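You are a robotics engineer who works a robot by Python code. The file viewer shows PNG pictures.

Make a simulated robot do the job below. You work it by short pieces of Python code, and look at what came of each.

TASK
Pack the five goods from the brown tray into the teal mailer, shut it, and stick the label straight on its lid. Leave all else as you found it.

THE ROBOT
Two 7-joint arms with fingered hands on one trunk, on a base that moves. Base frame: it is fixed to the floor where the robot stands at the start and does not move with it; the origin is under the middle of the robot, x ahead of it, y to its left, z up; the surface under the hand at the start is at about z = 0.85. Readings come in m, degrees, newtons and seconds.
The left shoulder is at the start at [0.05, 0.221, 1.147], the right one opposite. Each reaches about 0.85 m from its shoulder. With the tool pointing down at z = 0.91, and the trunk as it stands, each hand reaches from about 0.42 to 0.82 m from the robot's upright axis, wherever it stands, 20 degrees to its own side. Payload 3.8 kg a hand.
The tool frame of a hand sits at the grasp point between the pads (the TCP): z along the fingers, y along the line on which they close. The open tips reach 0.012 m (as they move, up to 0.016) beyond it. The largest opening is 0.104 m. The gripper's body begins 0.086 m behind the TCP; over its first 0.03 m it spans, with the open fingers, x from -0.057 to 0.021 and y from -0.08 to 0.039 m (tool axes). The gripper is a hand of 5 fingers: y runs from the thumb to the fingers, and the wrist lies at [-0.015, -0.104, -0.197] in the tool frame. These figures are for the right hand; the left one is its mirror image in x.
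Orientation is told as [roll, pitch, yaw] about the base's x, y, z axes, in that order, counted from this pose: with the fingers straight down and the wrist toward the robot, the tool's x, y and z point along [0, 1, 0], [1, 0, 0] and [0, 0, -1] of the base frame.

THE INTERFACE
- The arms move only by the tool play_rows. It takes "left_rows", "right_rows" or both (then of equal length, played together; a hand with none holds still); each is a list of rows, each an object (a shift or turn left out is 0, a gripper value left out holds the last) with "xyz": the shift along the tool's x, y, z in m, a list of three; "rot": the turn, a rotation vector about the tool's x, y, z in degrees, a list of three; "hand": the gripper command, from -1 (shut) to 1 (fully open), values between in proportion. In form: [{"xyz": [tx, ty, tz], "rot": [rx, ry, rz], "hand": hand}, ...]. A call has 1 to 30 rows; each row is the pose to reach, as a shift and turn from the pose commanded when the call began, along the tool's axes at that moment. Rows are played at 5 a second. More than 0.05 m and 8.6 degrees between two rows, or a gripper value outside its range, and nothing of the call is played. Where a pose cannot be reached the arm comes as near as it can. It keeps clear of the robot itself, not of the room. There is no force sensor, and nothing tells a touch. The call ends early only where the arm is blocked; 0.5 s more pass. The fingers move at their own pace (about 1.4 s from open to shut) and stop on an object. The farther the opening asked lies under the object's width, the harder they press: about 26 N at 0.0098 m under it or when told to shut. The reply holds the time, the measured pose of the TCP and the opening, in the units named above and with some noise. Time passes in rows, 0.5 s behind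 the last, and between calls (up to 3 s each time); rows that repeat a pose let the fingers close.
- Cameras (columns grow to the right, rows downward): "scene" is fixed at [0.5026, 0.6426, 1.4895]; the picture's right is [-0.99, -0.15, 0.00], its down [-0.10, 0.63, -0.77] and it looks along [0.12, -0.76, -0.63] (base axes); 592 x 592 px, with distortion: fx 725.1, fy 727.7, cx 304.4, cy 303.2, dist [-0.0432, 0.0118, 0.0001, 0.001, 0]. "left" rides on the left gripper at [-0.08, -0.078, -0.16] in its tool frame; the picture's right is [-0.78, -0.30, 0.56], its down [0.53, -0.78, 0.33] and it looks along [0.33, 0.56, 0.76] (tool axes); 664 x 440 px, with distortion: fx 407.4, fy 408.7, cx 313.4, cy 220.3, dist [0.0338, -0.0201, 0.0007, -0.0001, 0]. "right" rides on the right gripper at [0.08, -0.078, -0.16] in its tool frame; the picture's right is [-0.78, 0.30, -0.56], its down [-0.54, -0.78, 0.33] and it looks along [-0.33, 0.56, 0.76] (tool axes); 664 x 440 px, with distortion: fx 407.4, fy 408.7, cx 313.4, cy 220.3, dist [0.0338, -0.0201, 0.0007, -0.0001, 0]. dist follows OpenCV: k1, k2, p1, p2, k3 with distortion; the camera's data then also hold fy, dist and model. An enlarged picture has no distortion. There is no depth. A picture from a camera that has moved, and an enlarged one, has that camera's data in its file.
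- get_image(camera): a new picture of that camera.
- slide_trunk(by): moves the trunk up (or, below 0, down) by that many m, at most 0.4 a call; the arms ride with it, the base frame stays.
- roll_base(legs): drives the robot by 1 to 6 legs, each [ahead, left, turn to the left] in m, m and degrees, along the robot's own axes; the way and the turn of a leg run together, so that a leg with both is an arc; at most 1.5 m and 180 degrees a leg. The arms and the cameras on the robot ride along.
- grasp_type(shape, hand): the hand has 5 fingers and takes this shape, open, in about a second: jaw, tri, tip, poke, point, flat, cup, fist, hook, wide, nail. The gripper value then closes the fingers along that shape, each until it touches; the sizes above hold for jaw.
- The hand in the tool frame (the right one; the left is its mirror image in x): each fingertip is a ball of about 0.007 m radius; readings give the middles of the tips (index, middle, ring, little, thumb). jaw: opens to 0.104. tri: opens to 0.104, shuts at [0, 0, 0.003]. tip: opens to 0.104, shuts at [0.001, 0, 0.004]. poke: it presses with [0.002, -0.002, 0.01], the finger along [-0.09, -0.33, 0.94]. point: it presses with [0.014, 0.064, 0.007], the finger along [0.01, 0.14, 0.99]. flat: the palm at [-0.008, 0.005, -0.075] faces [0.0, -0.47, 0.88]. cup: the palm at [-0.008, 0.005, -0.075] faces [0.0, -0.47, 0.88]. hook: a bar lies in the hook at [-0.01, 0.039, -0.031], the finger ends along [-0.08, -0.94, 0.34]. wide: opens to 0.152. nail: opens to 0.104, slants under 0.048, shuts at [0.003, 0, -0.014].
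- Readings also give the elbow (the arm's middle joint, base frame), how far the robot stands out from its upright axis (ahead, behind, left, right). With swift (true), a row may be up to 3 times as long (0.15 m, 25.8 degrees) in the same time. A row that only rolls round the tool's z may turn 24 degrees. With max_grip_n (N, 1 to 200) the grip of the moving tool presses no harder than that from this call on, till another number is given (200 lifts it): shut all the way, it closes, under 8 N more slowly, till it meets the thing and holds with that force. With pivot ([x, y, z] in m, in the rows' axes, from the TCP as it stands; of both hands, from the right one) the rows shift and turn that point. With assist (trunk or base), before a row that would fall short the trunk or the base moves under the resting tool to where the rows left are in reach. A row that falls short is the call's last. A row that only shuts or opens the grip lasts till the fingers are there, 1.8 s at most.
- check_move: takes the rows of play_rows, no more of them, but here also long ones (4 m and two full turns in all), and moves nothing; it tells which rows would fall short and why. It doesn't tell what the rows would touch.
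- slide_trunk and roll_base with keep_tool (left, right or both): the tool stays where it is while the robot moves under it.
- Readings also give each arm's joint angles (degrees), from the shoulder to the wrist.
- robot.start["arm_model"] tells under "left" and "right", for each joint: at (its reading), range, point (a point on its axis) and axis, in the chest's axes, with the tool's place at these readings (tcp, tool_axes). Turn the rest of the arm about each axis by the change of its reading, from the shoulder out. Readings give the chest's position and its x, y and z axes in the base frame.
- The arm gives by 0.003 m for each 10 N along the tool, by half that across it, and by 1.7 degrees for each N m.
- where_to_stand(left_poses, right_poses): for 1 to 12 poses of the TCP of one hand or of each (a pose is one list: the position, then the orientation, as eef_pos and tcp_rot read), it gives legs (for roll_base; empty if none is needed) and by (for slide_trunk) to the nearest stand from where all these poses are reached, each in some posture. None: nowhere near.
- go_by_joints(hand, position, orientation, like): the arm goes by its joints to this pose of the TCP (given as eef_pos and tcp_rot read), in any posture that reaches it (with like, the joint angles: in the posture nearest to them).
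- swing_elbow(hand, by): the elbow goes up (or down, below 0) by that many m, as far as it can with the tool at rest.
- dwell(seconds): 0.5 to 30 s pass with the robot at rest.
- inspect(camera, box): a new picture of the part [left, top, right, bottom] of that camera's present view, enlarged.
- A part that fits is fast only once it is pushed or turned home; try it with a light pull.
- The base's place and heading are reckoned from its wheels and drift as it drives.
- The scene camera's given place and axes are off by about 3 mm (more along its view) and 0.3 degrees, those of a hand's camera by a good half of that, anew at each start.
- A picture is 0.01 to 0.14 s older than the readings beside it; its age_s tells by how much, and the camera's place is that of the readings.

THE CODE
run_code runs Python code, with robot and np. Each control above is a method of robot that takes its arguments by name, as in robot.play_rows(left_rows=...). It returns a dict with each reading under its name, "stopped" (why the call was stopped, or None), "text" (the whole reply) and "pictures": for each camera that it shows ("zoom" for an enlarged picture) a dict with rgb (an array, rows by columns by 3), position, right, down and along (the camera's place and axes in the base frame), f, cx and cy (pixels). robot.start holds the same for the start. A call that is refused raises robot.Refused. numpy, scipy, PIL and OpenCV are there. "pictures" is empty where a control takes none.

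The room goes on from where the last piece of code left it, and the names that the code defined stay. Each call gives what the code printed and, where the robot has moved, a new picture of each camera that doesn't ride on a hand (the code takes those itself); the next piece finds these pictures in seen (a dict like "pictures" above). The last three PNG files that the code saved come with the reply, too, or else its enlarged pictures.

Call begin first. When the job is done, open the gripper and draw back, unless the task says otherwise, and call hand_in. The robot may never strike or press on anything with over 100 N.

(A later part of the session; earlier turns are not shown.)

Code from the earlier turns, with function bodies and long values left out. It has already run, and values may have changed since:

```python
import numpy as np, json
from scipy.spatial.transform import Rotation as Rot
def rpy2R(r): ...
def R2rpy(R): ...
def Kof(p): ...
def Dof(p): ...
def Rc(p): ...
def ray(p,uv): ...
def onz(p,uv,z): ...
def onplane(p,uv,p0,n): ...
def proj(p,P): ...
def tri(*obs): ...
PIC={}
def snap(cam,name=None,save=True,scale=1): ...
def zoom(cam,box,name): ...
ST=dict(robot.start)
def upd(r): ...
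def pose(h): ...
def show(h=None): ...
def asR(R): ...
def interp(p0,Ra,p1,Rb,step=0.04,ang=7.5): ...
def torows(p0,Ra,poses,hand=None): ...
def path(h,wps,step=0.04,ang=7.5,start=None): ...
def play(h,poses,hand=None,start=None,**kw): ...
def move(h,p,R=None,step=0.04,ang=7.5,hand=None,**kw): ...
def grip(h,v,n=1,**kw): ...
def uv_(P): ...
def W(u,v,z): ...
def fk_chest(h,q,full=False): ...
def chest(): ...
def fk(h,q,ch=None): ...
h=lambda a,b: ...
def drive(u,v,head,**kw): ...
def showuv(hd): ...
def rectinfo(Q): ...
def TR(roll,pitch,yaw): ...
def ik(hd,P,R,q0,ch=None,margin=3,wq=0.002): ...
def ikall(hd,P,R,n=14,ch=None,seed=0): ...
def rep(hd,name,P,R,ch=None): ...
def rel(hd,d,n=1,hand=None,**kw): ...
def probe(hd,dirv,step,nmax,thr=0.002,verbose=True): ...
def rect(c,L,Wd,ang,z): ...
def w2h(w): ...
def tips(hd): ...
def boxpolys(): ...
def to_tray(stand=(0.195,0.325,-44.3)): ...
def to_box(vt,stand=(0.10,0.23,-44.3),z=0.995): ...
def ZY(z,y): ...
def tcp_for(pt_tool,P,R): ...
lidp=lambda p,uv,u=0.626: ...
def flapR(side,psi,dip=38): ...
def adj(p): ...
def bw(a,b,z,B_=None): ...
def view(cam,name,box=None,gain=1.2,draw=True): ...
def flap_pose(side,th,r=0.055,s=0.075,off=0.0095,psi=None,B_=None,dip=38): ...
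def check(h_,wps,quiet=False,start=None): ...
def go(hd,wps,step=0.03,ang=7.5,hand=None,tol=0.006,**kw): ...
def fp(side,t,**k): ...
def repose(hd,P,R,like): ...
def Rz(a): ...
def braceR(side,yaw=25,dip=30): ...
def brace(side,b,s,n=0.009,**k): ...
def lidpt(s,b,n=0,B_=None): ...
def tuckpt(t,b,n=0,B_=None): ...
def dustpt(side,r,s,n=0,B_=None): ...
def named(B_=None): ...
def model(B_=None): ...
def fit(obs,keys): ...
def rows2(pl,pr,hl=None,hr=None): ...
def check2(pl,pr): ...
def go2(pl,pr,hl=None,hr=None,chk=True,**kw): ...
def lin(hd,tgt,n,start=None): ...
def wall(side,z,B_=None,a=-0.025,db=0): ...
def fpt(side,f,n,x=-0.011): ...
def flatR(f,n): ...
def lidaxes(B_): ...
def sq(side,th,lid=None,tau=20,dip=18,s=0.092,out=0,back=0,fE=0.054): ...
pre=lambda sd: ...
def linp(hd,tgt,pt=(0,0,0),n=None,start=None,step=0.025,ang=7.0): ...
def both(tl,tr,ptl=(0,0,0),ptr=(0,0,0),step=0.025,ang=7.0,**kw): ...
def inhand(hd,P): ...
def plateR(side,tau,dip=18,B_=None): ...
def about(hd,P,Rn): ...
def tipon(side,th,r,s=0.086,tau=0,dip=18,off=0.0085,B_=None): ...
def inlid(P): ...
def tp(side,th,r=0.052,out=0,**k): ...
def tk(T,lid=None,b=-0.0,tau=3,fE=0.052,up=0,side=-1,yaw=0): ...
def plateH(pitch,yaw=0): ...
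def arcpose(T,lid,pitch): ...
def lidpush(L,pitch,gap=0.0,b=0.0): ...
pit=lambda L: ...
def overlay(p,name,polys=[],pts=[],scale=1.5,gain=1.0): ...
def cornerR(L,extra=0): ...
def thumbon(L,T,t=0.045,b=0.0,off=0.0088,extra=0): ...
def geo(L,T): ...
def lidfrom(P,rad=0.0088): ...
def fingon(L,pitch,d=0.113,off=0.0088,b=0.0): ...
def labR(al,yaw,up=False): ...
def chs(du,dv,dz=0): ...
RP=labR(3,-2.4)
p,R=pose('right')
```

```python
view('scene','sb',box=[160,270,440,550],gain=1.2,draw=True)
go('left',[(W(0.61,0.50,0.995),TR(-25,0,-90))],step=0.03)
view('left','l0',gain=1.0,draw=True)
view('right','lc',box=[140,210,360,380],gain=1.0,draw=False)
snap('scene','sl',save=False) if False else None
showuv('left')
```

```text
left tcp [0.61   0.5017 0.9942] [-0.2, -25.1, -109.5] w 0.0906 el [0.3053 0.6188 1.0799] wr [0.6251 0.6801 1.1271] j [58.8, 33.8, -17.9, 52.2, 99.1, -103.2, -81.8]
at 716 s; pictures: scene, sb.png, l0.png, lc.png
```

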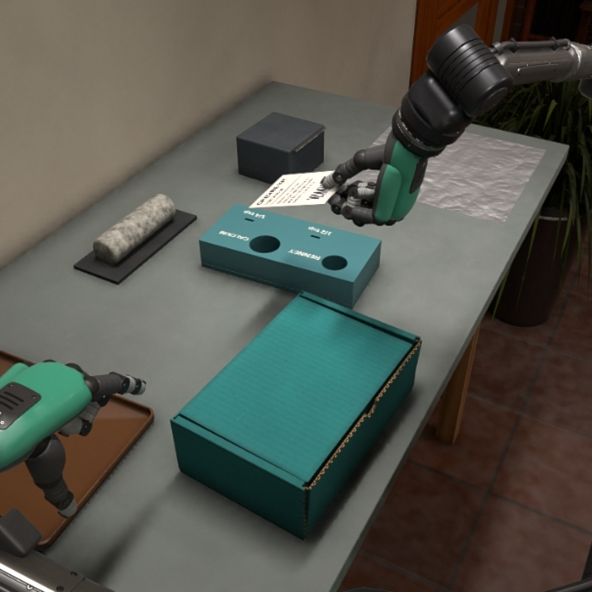

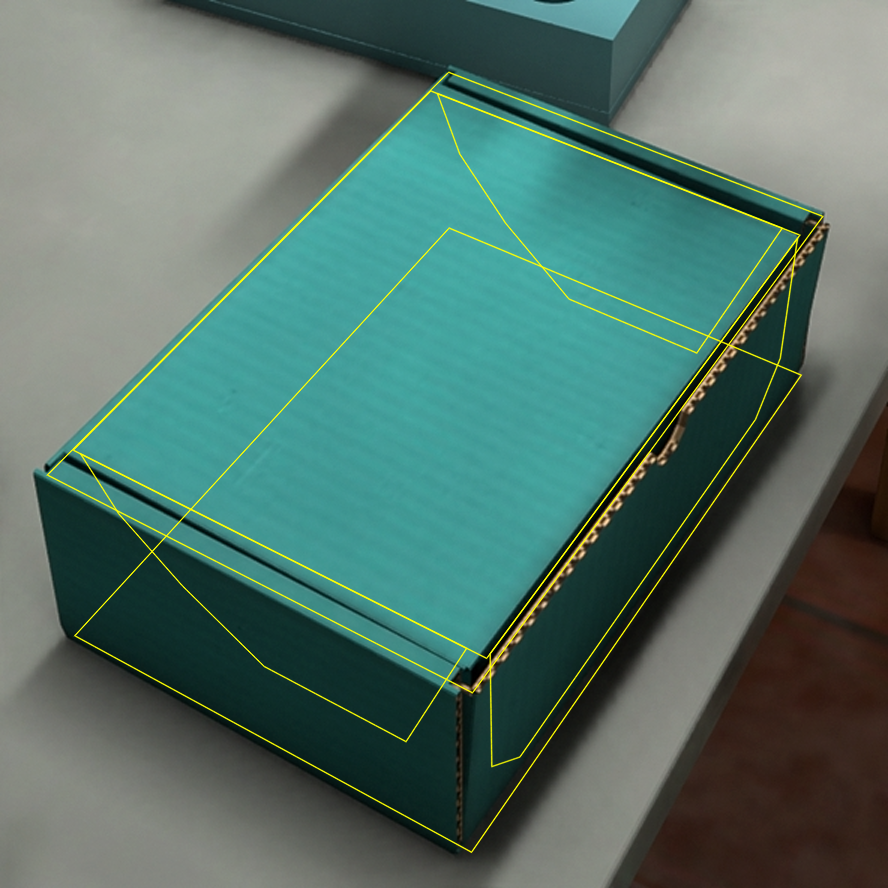

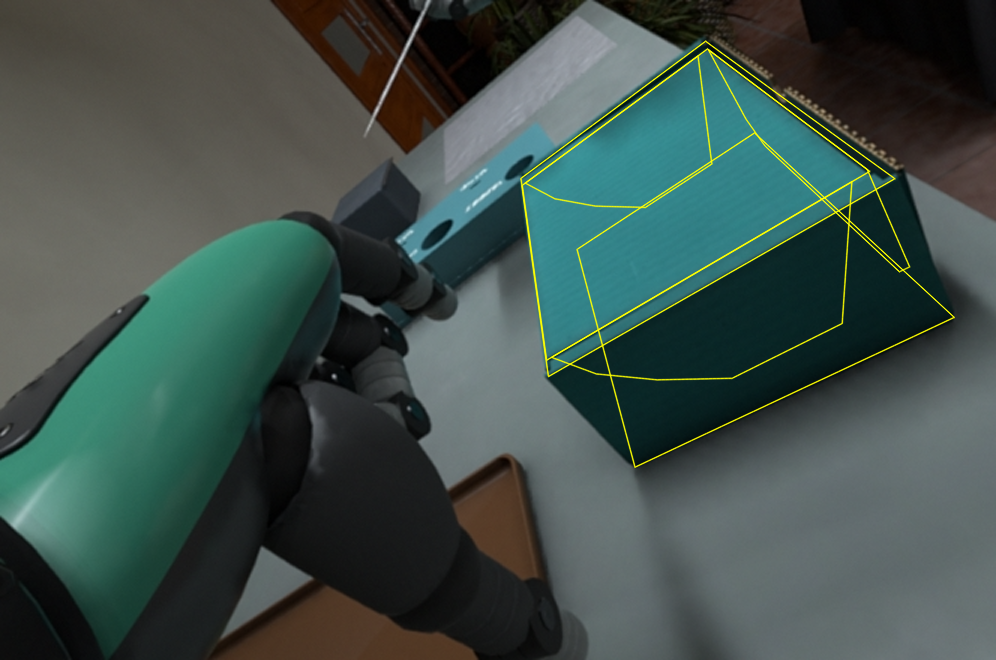

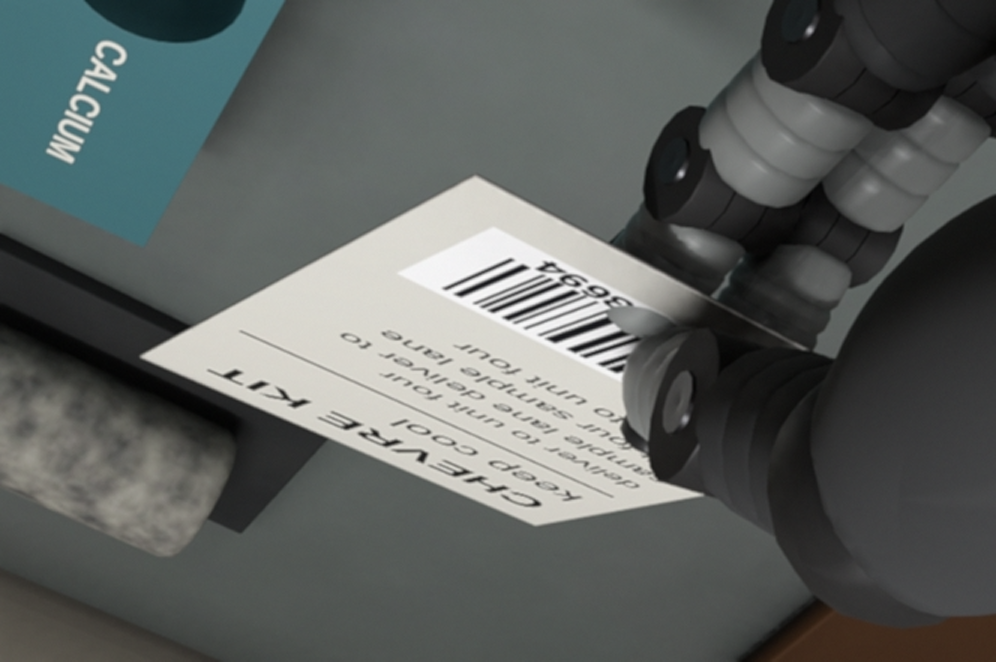

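```python
from scipy.optimize import least_squares
LW,LLn=0.0762,0.1143
def labcorners(x):
    # tool frame; x = [cx,cy,cz, rx,ry,rz] of the near-edge middle; nominal: long axis +z, label-left = -x
    Rl=Rot.from_rotvec(np.radians(x[3:6])).as_matrix(); c=np.array(x[:3])
    return {k:c+Rl@np.array([a*LW/2,0,b*LLn]) for k,(a,b) in dict(FR=(1,0),FL=(-1,0),BR=(1,1),BL=(-1,1)).items()},Rl
def fitlab(pic,pts,PR,edge=None,x0=None,verbose=True):
    p,R=PR
    def res(x):
        C,Rl=labcorners(x); out=[]
        for k,uv in pts.items():
            o,d=ray(pic,uv); e=p+R@C[k]-o; out+=list((e-d*(e@d))*1000)
        if edge is not None:
            o,d=ray(pic,edge); a,b=p+R@C['FL'],p+R@C['BL']; n=np.cross(d,b-a); n/=np.linalg.norm(n); out.append((a-o)@n*1000)
        out.append((np.array([0,-0.0013,0.002])-np.array(x[:3]))@Rl[:,1]*1000*0.7)
        return out
    s=least_squares(res,x0 if x0 is not None else [0,-0.001,-0.009,0,0,0],x_scale=[.001]*3+[1]*3)
    if verbose: print(np.round(s.x[:3],4),np.round(s.x[3:],1),'rms',round(float(np.sqrt(np.mean(s.fun**2))),2))
    return s.x
PR=pose('right'); lc=PIC['lc']
XL=fitlab(lc,{'FR':h(476,175),'BR':h(139,356),'BL':h(537,526)},PR,edge=h(700,495))
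# earlier pictures, mapped into the same camera (same mount)
def remap(uv,box_from,box_to):
    # zooms are cut with the same aspect; approximate by scale about the box centre
    def sc(b): return min(664/(b[2]-b[0]),440/(b[3]-b[1]))
    cf=np.array([(box_from[0]+box_from[2])/2,(box_from[1]+box_from[3])/2]); ct=np.array([(box_to[0]+box_to[2])/2,(box_to[1]+box_to[3])/2]); m=np.array([332,220.5])
    return tuple(((np.array(uv)-m)/sc(box_from)+cf-ct)*sc(box_to)+m)
bt=[140,210,360,380]; bf=[150,160,450,400]
for nm,a,b,c,e in [(683,(346,240),(121,398),(394,543),(527,511)),(689,(345,240),(125,400),(401,541),(530,505)),(696,(342,235),(130,398),(403,547),(533,512))]:
    print(nm,end=' '); fitlab(lc,{k:remap(h(*v),bf,bt) for k,v in zip(('FR','BR','BL'),(a,b,c))},PR,edge=remap(h(*e),bf,bt))
sb=adj(PIC['sb'])
LC={k:uv_(onz(sb,h(*v),z)) for k,(v,z) in dict(BLt=((34,471),.9335),BRt=((450,66),.9335),FRt=((823,212),.9335),FLt=((455,690),.9335),lidBL=((64,451),.9335),lidBR=((440,84),.9335),lidFR=((797,236),.932),lidFL=((471,668),.932)).items()}
for k,v in LC.items(): print(k,np.round(v,4))
an=lambda a,b:np.degrees(np.arctan2(*(LC[b]-LC[a])[1::-1]))
print(an('FLt','BLt'),an('FRt','BRt'),an('BRt','BLt')-90,an('FRt','FLt')-90,an('lidFL','lidBL'),an('lidFR','lidBR'),an('lidFR','lidFL')-90,an('lidBR','lidBL')-90)
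```

```text
[ 0.001  -0.0013 -0.0098] [ 0.4  2.5 -5.1] rms 0.06
683 [ 0.0014 -0.0008 -0.0093] [2.4 0.1 0.5] rms 0.02
689 [ 0.0019 -0.0005 -0.0104] [ 2.3 -0.5 -0.5] rms 0.16
696 [ 0.0023 -0.0008 -0.0099] [ 2.2 -1.3  1.4] rms 0.06
BLt [0.6154 0.4071 0.9335]
BRt [0.5974 0.1597 0.9335]
FRt [0.4375 0.1707 0.9335]
FLt [0.4562 0.4175 0.9335]
lidBL [0.612  0.3956 0.9335]
lidBR [0.5954 0.1715 0.9335]
lidFR [0.4415 0.1856 0.932 ]
lidFL [0.4563 0.4075 0.932 ]
-3.7454302493221863 -3.929038183627553 -4.170009922344789 -4.3504780752833625 -4.360918033122276 -5.246458415339576 -3.8232611111306483 -4.219706652923136
at 716 s; pictures: none, as the robot has not moved
```

```python
from scipy.ndimage import map_coordinates, gaussian_filter
def edgepts(pic,A,Bp,C,rng=(0.08,0.92),n=25,sr=14):
    im=gaussian_filter(pic['rgb'][:,:,0].astype(float),0.8); out=[]
    pr=lambda X:np.array(proj(pic,X)).ravel()
    c=pr(C)
    for f in np.linspace(*rng,n):
        a=pr(A+(Bp-A)*f); t=pr(A+(Bp-A)*(f+0.01))-a; t/=np.linalg.norm(t); nn=np.array([-t[1],t[0]])
        if nn@(a-c)<0: nn=-nn
        s=np.arange(-sr,sr+.01,0.25); xy=a[None]+s[:,None]*nn[None]
        if xy.min()<1 or xy[:,0].max()>im.shape[1]-2 or xy[:,1].max()>im.shape[0]-2: continue
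        v=map_coordinates(im,[xy[:,1],xy[:,0]],order=1); g=-np.gradient(v); 
        ok=np.where(g>0.6*g.max())[0]; i=ok[-1]
        while i>0 and g[i-1]>g[i]: i-=1
        if g[i]>2: out.append(xy[i])
    return np.array(out)
EDG_R=[('FR','BR',(0.08,0.92)),('BR','BL',(0.06,0.94)),('FR','FL',(0.04,0.22)),('BL','FL',(0.05,0.3))]
def autolab(pic,PR,x0,edges=EDG_R,srs=(45,20,8),name=None):
    p,R=PR; x=np.array(x0,float)
    for sr in srs:
        C,_=labcorners(x); Wd={k:p+R@v for k,v in C.items()}; cen=np.mean(list(Wd.values()),axis=0); ob=[]
        for a,b,rg in edges:
            for uv in edgepts(pic,Wd[a],Wd[b],cen,rg,n=max(6,int(25*(rg[1]-rg[0]))),sr=sr): ob.append((a,b,ray(pic,uv),uv))
        def res(x):
            C,Rl=labcorners(x); out=[]
            for a,b,(o,d),_ in ob:
                A,Bq=p+R@C[a],p+R@C[b]; n=np.cross(d,Bq-A); out.append((A-o)@n/np.linalg.norm(n)*1000)
            out.append((np.array([0,-0.001,0.002])-np.array(x[:3]))@Rl[:,1]*1000*0.3)
            return out
        s=least_squares(res,x,x_scale=[.001]*3+[1]*3,loss='soft_l1',f_scale=0.1); x=s.x
    print('in hand',np.round(x[:3],4),np.round(x[3:],1),'med',round(float(np.median(np.abs(s.fun))),3),'n',len(ob))
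    if name:
        C,_=labcorners(x); overlay(pic,name,[[p+R@C[k] for k in('FR','BR','BL','FL')]],scale=1.5,gain=1.0)
    return x
def meas(name=None,box=[130,190,370,390]):
    global XL
    pic=zoom('right',box,'tmp'); XL=autolab(pic,pose('right'),XL,name=name); return pic
x=autolab(lc,PR,[0.002,-0.001,-0.01,2,0,0])
YB=-4.05
FAR=np.array([0.5263+0.0572*np.cos(np.radians(YB)),0.2895+0.0572*np.sin(np.radians(YB))])
def labpose(tilt,dz,yaw=None,du=0,dv=0,x=None):
    x=XL if x is None else x; C,Rl=labcorners(x); R=labR(tilt,YB if yaw is None else yaw)@Rl.T
    return W(FAR[0]+du,FAR[1]+dv,0.9335+dz)-R@((C['BR']+C['BL'])/2),R
meas()
P,R=labpose(28,0.02); print(uv_(P)); rep('right','hover',P,R)
go('right',[(W(0.52,0.24,1.06),labR(26,-4)),(P,R)],step=0.015,ang=3)
meas('lc'); showuv('right')
view('left','l0',gain=1.0,draw=False); view('scene','s0',box=[200,270,440,510],gain=1.0,draw=False)
```

```text
in hand [ 0.0009 -0.0011 -0.0093] [ 0.5  2.6 -5.1] med 0.005 n 54
in hand [ 0.0017 -0.0012 -0.0096] [ 0.5  0.4 -3.3] med 0.013 n 54
[0.4907 0.2938 1.0016]
hover          err 0.0000 q [  81   13  -81  111   54 -101  -84] el [ 0.37 -0.01  1.13] wr [0.37 0.31 1.19]
in hand [ 0.0032 -0.0008 -0.0096] [ 0.2  0.1 -1.5] med 0.013 n 54
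right tcp [0.4907 0.2958 1.0017] [-7.1, 61.5, 148.9] w 0.0 el [ 0.3689 -0.0172  1.1487] wr [0.3671 0.31   1.1885] j [83.6, 13.2, -83.0, 110.7, 55.9, -98.8, -81.7]
at 724 s; pictures: scene, lc.png, l0.png, s0.png
```

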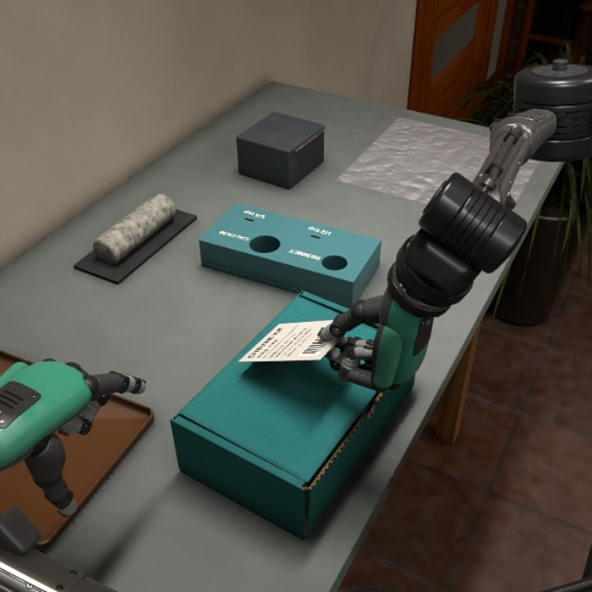

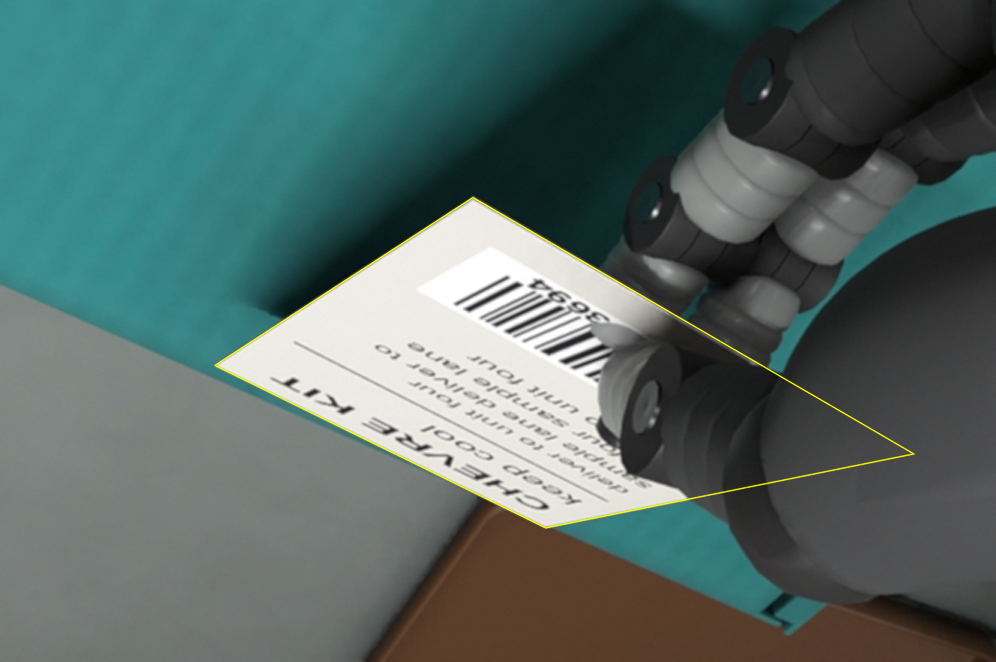

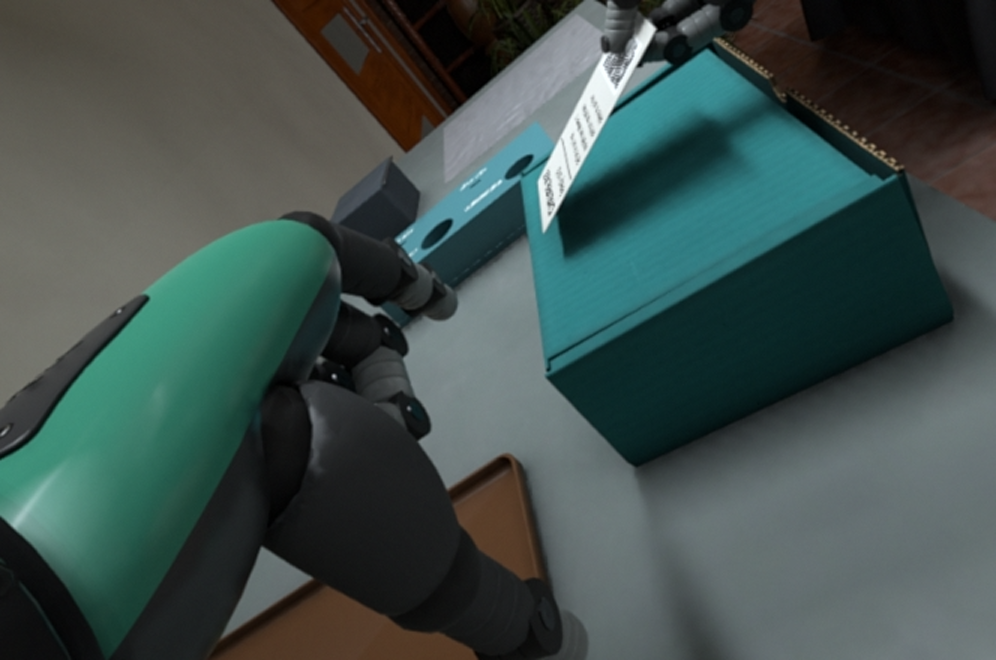

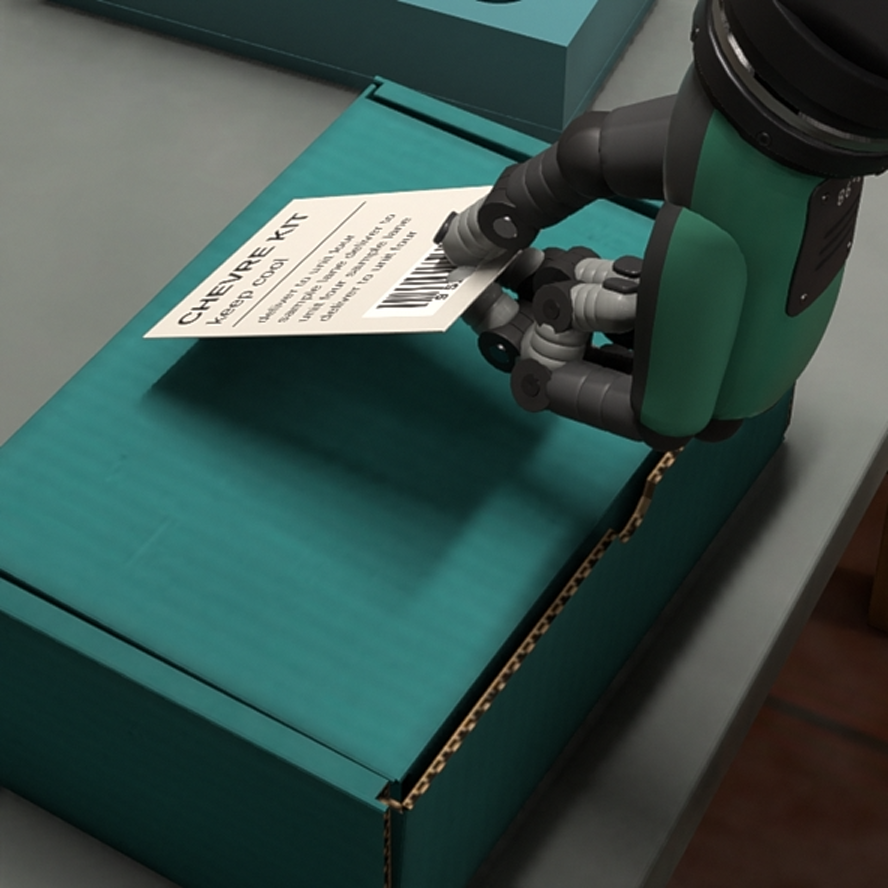

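```python
pc=PIC['tmp']; s0=adj(PIC['s0']); l0=PIC['l0']; p,R=pose('right')
C,Rl=labcorners(XL); Wd={k:uv_(p+R@v) for k,v in C.items()}
print({k:np.round(v,4).tolist() for k,v in Wd.items()})
hd_=lambda a,b:round(float(np.degrees(np.arctan2(*(b-a)[1::-1]))),2)
print('label heading',hd_(Wd['FR'],Wd['BR']),'far edge',hd_(Wd['BR'],Wd['BL'])-90)
a,b=uv_(onz(pc,h(0,286),0.9335)),uv_(onz(pc,h(762,620),0.9335)); print('hinge by right cam',np.round(a,4),np.round(b,4),hd_(a,b)-90, np.round(uv_(onz(pc,h(787,635),0.9335)),4))
for k,us,ul in [('BL',(143,336),(545,232)),('BR',(296,199),(539,180)),('FL',(444,331),(657,27))]:
    X,e=tri((s0,h(*us)),(l0,h(*ul))); print(k,np.round(uv_(X),4),e, np.round(uv_(onz(s0,h(*us),Wd[k][2])),4))
for k,us,ul in [('BLt',(34,471),(546,376)),('FLt',(455,690),(897,177))]:
    X,e=tri((sb,h(*us)),(l0,h(*ul))); print(k,np.round(uv_(X),4),e)
print(np.round([uv_(np.array(t)) for t in tips('right')],4))
```

```text
{'FR': [0.4793, 0.255, 1.0055], 'FL': [0.4855, 0.3309, 1.0081], 'BR': [0.5799, 0.2486, 0.9516], 'BL': [0.5861, 0.3245, 0.9543]}
label heading -3.64 far edge -4.700000000000003
hinge by right cam [0.6003 0.2081 0.9335] [0.6124 0.401  0.9335] -3.6099999999999994 [0.6143 0.41   0.9335]
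BL [0.5819 0.3265 0.9607] [0.001, 0.001] [0.5869 0.3204 0.9543]
BR [0.5755 0.2509 0.9576] [0.0004, 0.0004] [0.5795 0.2447 0.9516]
FL [0.4835 0.3332 1.0136] [0.0004, 0.0004] [0.4864 0.3277 1.0081]
BLt [0.61   0.4121 0.9402] [0.001, 0.001]
FLt [0.4533 0.4228 0.9406] [0.0007, 0.0007]
[[0.4906 0.2882 0.9963]
 [0.4914 0.3039 0.9977]
 [0.438  0.3237 1.0375]
 [0.4352 0.3361 1.0428]
 [0.4965 0.2949 1.0056]]
at 724 s; pictures: none, as the robot has not moved
```

```python
YB=-3.6; FAR=np.array([0.5838,0.2876])
def labworld():
    p,R=pose('right'); C,Rl=labcorners(XL); Wd={k:uv_(p+R@v) for k,v in C.items()}
    print({k:np.round(v,4).tolist() for k,v in Wd.items()},'heading',hd_(Wd['FR'],Wd['BR']),'far edge',round(hd_(Wd['BR'],Wd['BL'])-90,2)); return Wd
for dz in (0.008,0.003):
    meas(); go('right',[labpose(28,dz)],step=0.004,ang=2); meas(); labworld()
meas(); go('right',[labpose(28,-0.0005)],step=0.002,ang=2); meas('lc'); labworld()
view('left','l0',box=[300,0,600,220],gain=1.3,draw=False); view('scene','s0',box=[200,270,440,510],gain=1.0,draw=False)
```

```text
in hand [ 0.0038 -0.001  -0.0095] [ 0.2 -1.1 -1.9] med 0.006 n 54
in hand [ 0.0025  0.0013 -0.0084] [ 0.1 -1.  -1.9] med 0.008 n 54
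{'FR': [0.4805, 0.2557, 0.9942], 'FL': [0.4852, 0.3317, 0.9936], 'BR': [0.5813, 0.249, 0.9407], 'BL': [0.586, 0.3251, 0.9402]} heading -3.76 far edge -3.54
in hand [ 0.0025  0.0013 -0.0084] [ 0.1 -1.  -1.8] med 0.01 n 54
in hand [ 0.0035 -0.0011 -0.0089] [ 0.2 -0.9 -1.4] med 0.007 n 54
{'FR': [0.4813, 0.2558, 0.9906], 'FL': [0.4864, 0.3319, 0.9913], 'BR': [0.5819, 0.2496, 0.9367], 'BL': [0.587, 0.3256, 0.9373]} heading -3.54 far edge -3.81
in hand [ 0.0036 -0.0012 -0.0091] [ 0.2 -0.9 -1.4] med 0.007 n 54
in hand [ 0.0015  0.001  -0.0086] [ 0.6 -0.1 -0.8] med 0.002 n 54
{'FR': [0.4786, 0.2574, 0.985], 'FL': [0.4849, 0.3334, 0.9851], 'BR': [0.5798, 0.2491, 0.9324], 'BL': [0.5861, 0.3251, 0.9325]} heading -4.68 far edge -4.72
at 736 s; pictures: scene, lc.png, l0.png, s0.png
```

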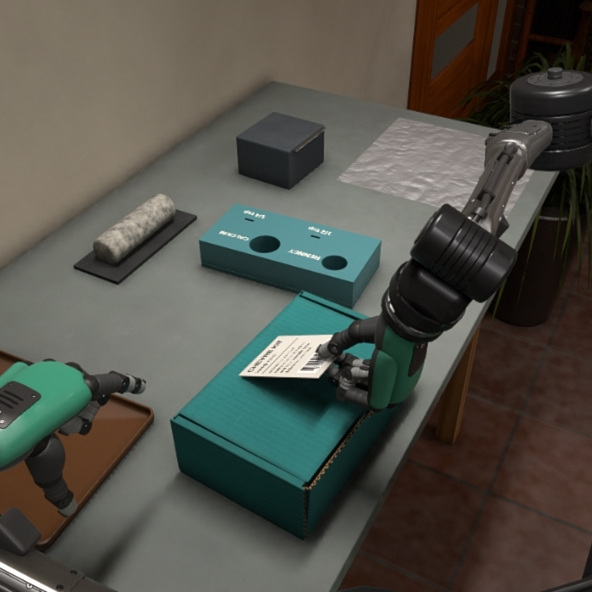

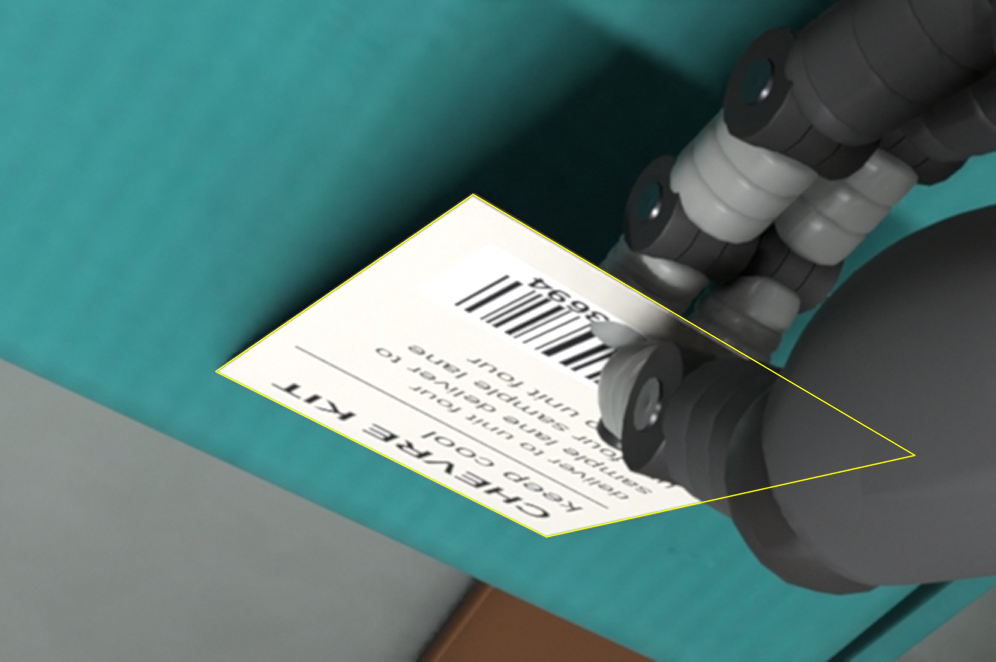

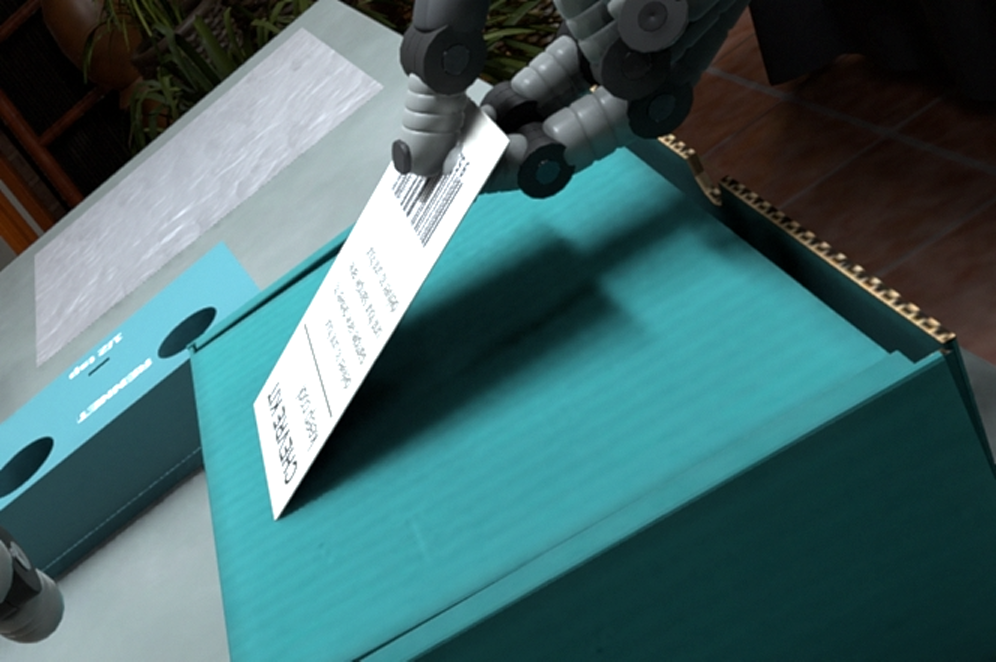

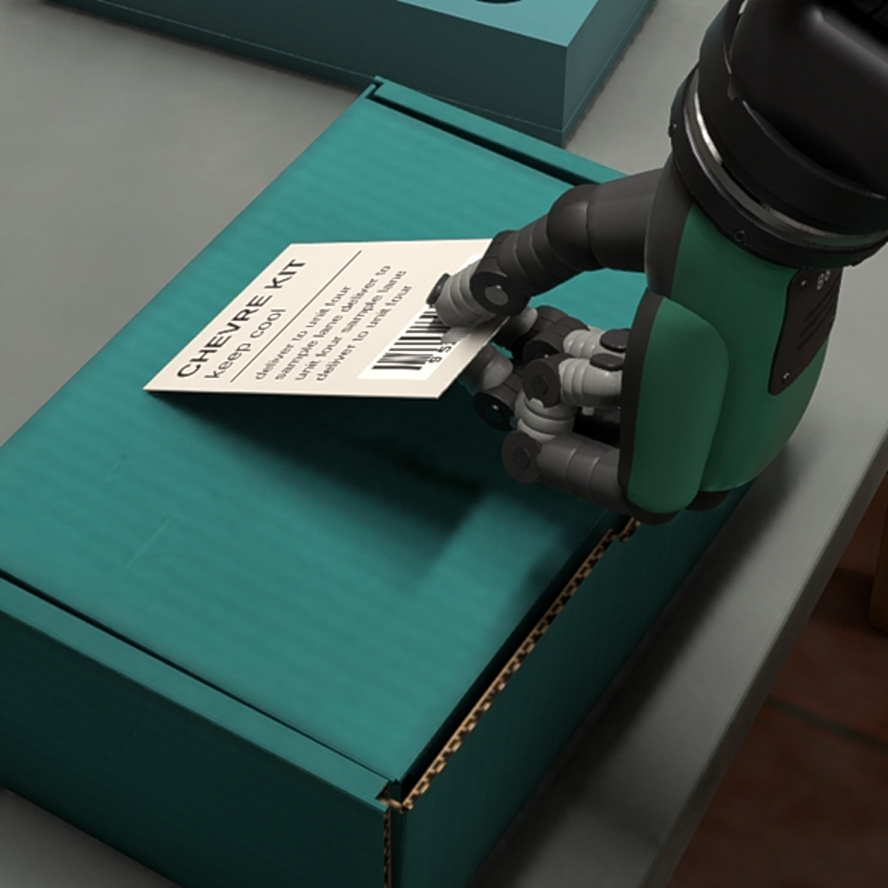

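```python
pc=PIC['tmp']
def relang(pc,hinge,far):
    a,b=[uv_(onz(pc,h(*q),0.933)) for q in hinge]; c,d=[uv_(onz(pc,h(*q),0.9325)) for q in far]
    print('hinge',round(hd_(a,b)-90,2),'far',round(hd_(c,d)-90,2),'gap',round(float(np.cross((b-a)[:2]/np.linalg.norm((b-a)[:2]),((c+d)/2-a)[:2])),4))
relang(pc,[(0,358),(700,662)],[(215,371),(546,537)])
s0=adj(PIC['s0']); relang(s0,[(368,95),(0,448)],[(292,244),(143,389)])
p,R=pose('right')
Rn=Rot.from_euler('z',1.0,degrees=True).as_matrix()@R
tg,pt=about('right',W(0.583,0.2871,0.9325),Rn)
go('right',[(tg[0]+np.array([0,0,-0.0005]),tg[1])],step=0.002,ang=1)
meas('lc'); labworld()
```

```text
hinge -1.89 far -4.93 gap 0.0173
hinge -4.68 far -5.2 gap 0.0201
in hand [ 0.002   0.0014 -0.0085] [ 1.  -0.3 -1. ] med 0.01 n 54
{'FR': [0.4803, 0.2551, 0.9842], 'FL': [0.4852, 0.3312, 0.9843], 'BR': [0.5817, 0.2487, 0.932], 'BL': [0.5866, 0.3247, 0.9321]} heading -3.65 far edge -3.68
at 739 s; pictures: scene, tmp.png, lc.png
```

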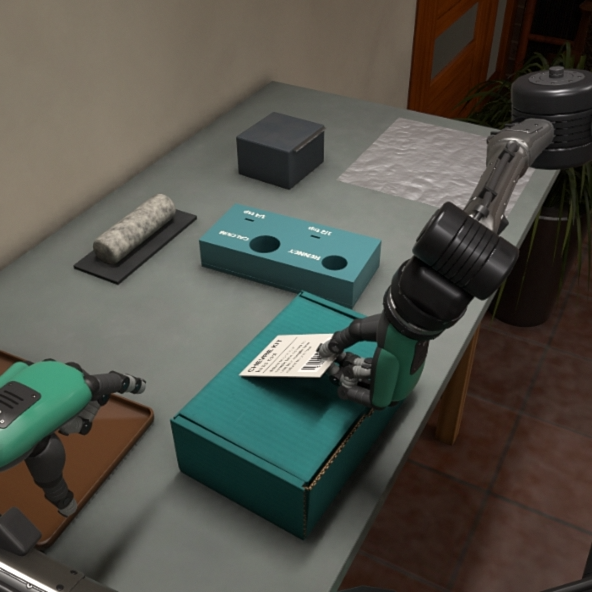

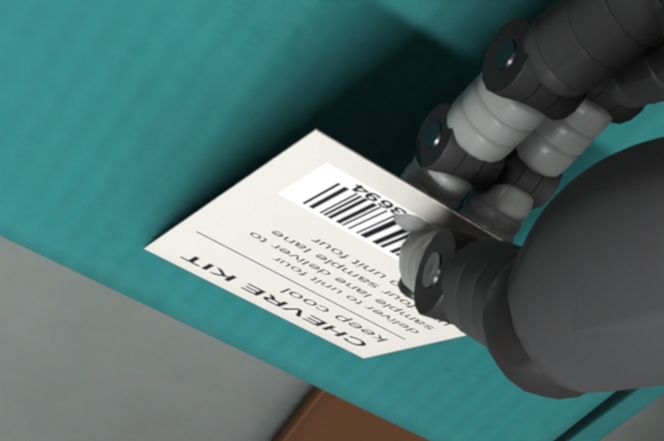

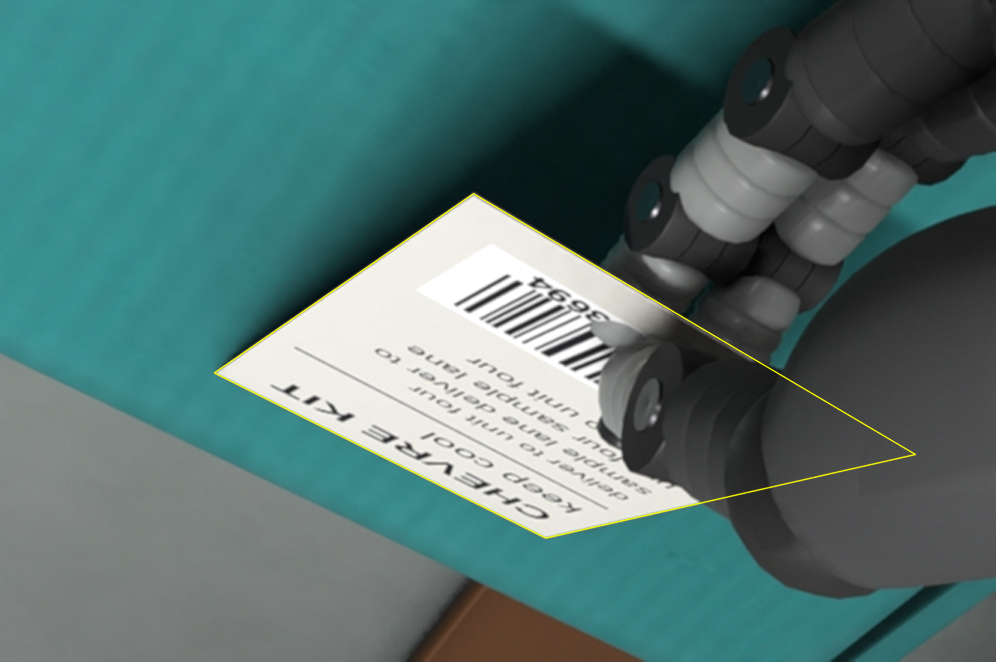

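```python
pc=PIC['tmp']; relang(pc,[(0,355),(643,660)],[(214,373),(546,538)])
grip('right',w2h(0.006),max_grip_n=12)
grip('right',w2h(0.013),max_grip_n=12)
showuv('right'); print(np.round([uv_(np.array(t)) for t in tips('right')],4))
view('right','lc',box=[130,190,370,390],gain=1.0,draw=False)
view('left','l0',box=[300,0,600,220],gain=1.3,draw=False); view('scene','s0',box=[200,270,440,510],gain=1.0,draw=False)
```

```text
hinge -3.74 far -3.7 gap 0.0196
right tcp [0.4911 0.2949 0.9816] [-1.7, 61.8, 154.8] w 0.0136 el [ 0.37   -0.0087  1.1431] wr [0.3671 0.3165 1.1669] j [82.8, 12.2, -85.9, 109.2, 54.4, -98.3, -82.8]
[[0.4875 0.2859 0.9685]
 [0.4887 0.3038 0.9686]
 [0.4472 0.3223 1.0139]
 [0.4428 0.3336 1.0189]
 [0.5001 0.2936 0.9924]]
at 745 s; pictures: scene, lc.png, l0.png, s0.png
```

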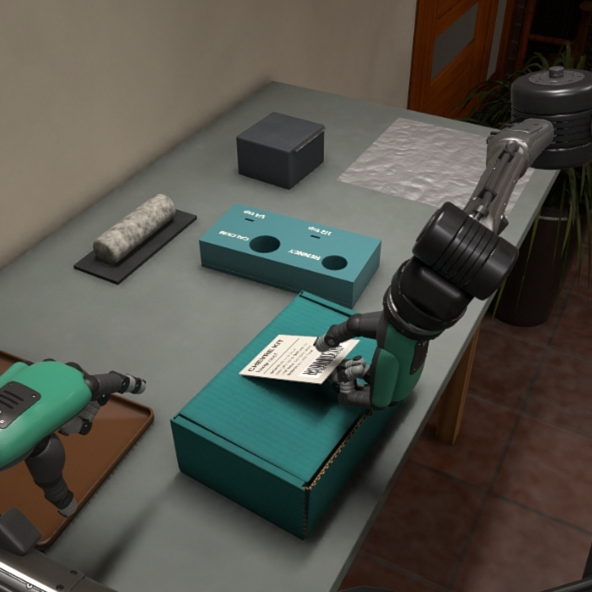

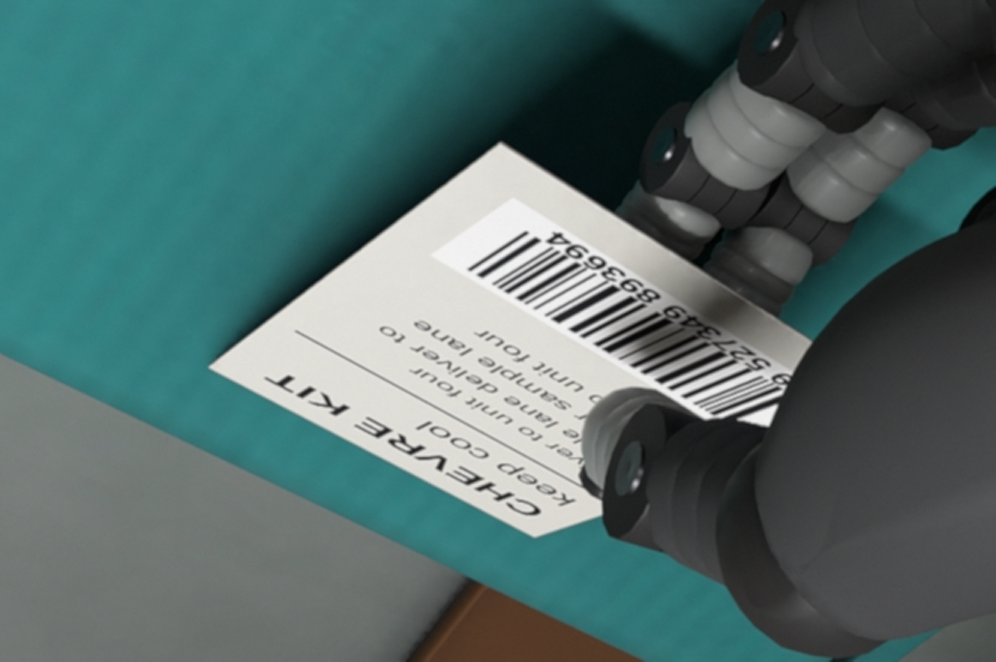

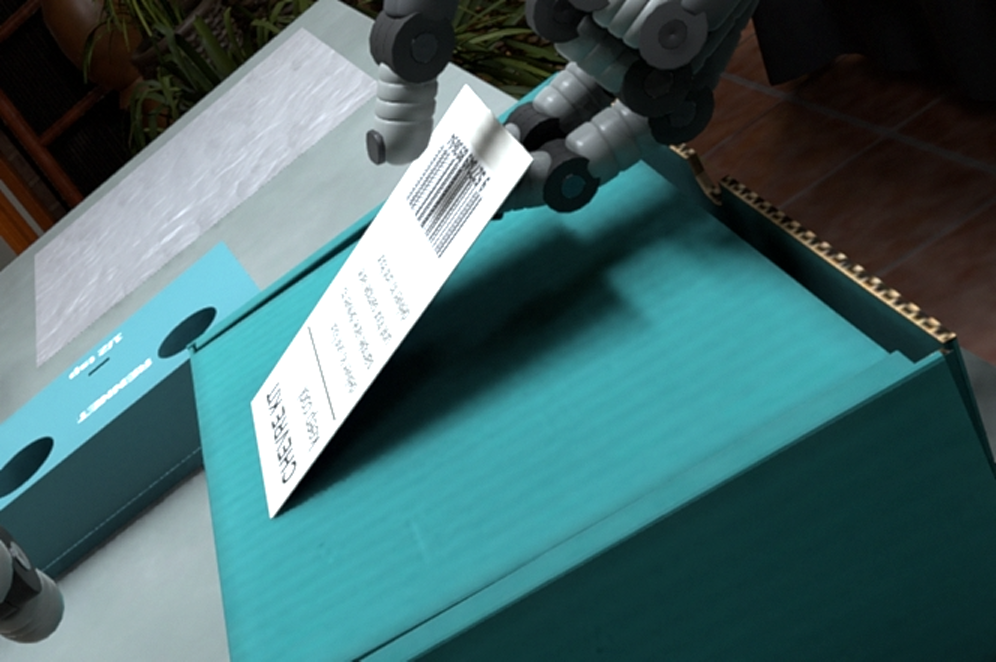

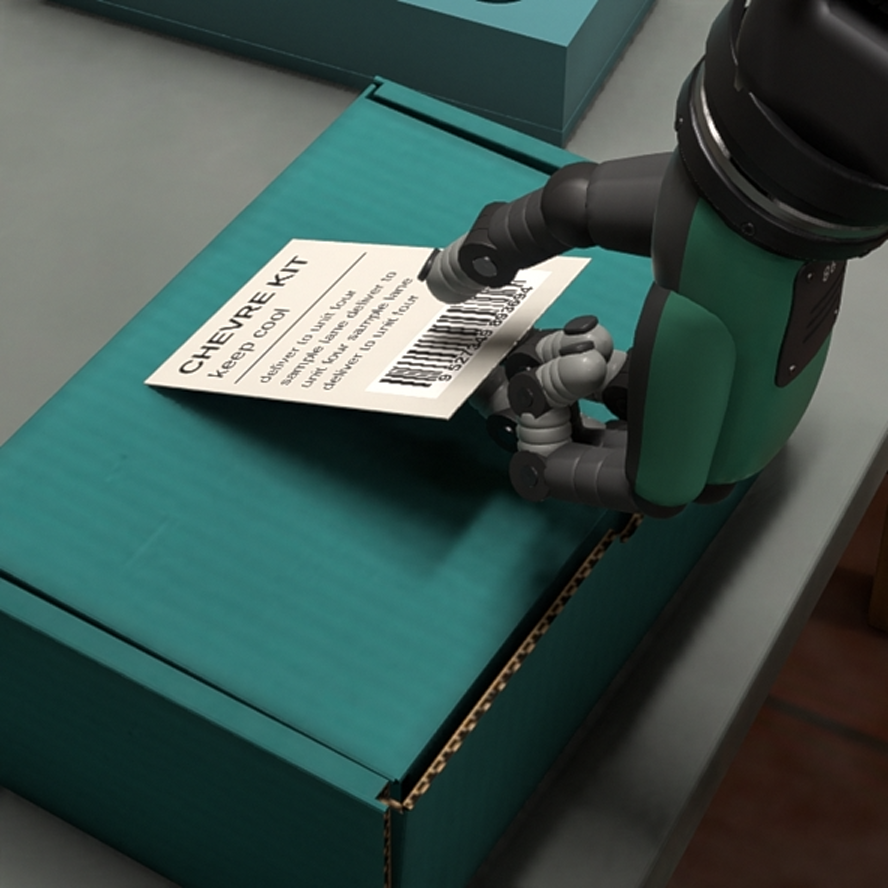

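```python
pc=PIC['lc']; relang(pc,[(0,355),(643,660)],[(208,367),(536,538)])
s0=adj(PIC['s0']); relang(s0,[(368,95),(0,448)],[(293,239),(144,383)])
T=np.array(tips('right')); tipc=(T[0]+T[1])/2; p,R=pose('right'); tp=R.T@(tipc-p); print(np.round(tp,4))
far=np.array([0.584,0.2860,0.9325]); q=uv_(tipc); rad=np.hypot(np.hypot(*(q-far)[:2]),q[2]-far[2]); a0=np.degrees(np.arcsin((q[2]-far[2])/rad)); print(rad,a0)
dirh=(q-far)[:2]/np.hypot(*(q-far)[:2]); print(dirh)
axis=W(-np.sin(np.radians(YB)),np.cos(np.radians(YB)),0)
wps=[]
for f in np.linspace(0,1,7)[1:]:
    a=np.radians(a0+(13-a0)*f); Rn=Rot.from_rotvec(axis*np.radians(9*f)).as_matrix()@R
    X=W(*(far[:2]+dirh*rad*np.cos(a)),far[2]+rad*np.sin(a)); wps.append((X-Rn@tp,Rn))
print(np.round(uv_(wps[-1][0]),4),np.round(uv_(wps[-1][1][:,2]),3)); rep('right','low',*wps[-1])
go('right',wps,step=0.003,ang=2)
showuv('right'); print(np.round([uv_(np.array(t)) for t in tips('right')],4))
view('right','lc',box=[130,190,370,390],gain=1.0,draw=False)
view('left','l0',box=[300,0,600,220],gain=1.3,draw=False); view('scene','s0',box=[200,270,440,510],gain=1.0,draw=False)
```

```text
hinge -3.74 far -5.18 gap 0.0193
hinge -4.68 far -5.34 gap 0.0189
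[0.0004 0.0129 0.0035]
0.10281632542833857 20.538879571797107
[-0.9958  0.0921]
[0.4893 0.2951 0.968 ] [ 0.795 -0.053 -0.604]
low            err 0.0000 q [ 81  12 -83 104  62 -98 -87] el [ 0.37 -0.01  1.14] wr [0.4  0.31 1.17]
right tcp [0.4883 0.2945 0.9684] [-1.3, 52.9, 154.8] w 0.0137 el [ 0.3672 -0.013   1.1346] wr [0.3959 0.3141 1.1707] j [80.9, 12.2, -82.7, 104.6, 61.6, -97.6, -87.1]
[[0.4826 0.2857 0.956 ]
 [0.484  0.3036 0.956 ]
 [0.45   0.3218 1.0074]
 [0.4465 0.333  1.0131]
 [0.4988 0.293  0.9777]]
at 750 s; pictures: scene, lc.png, l0.png, s0.png
```

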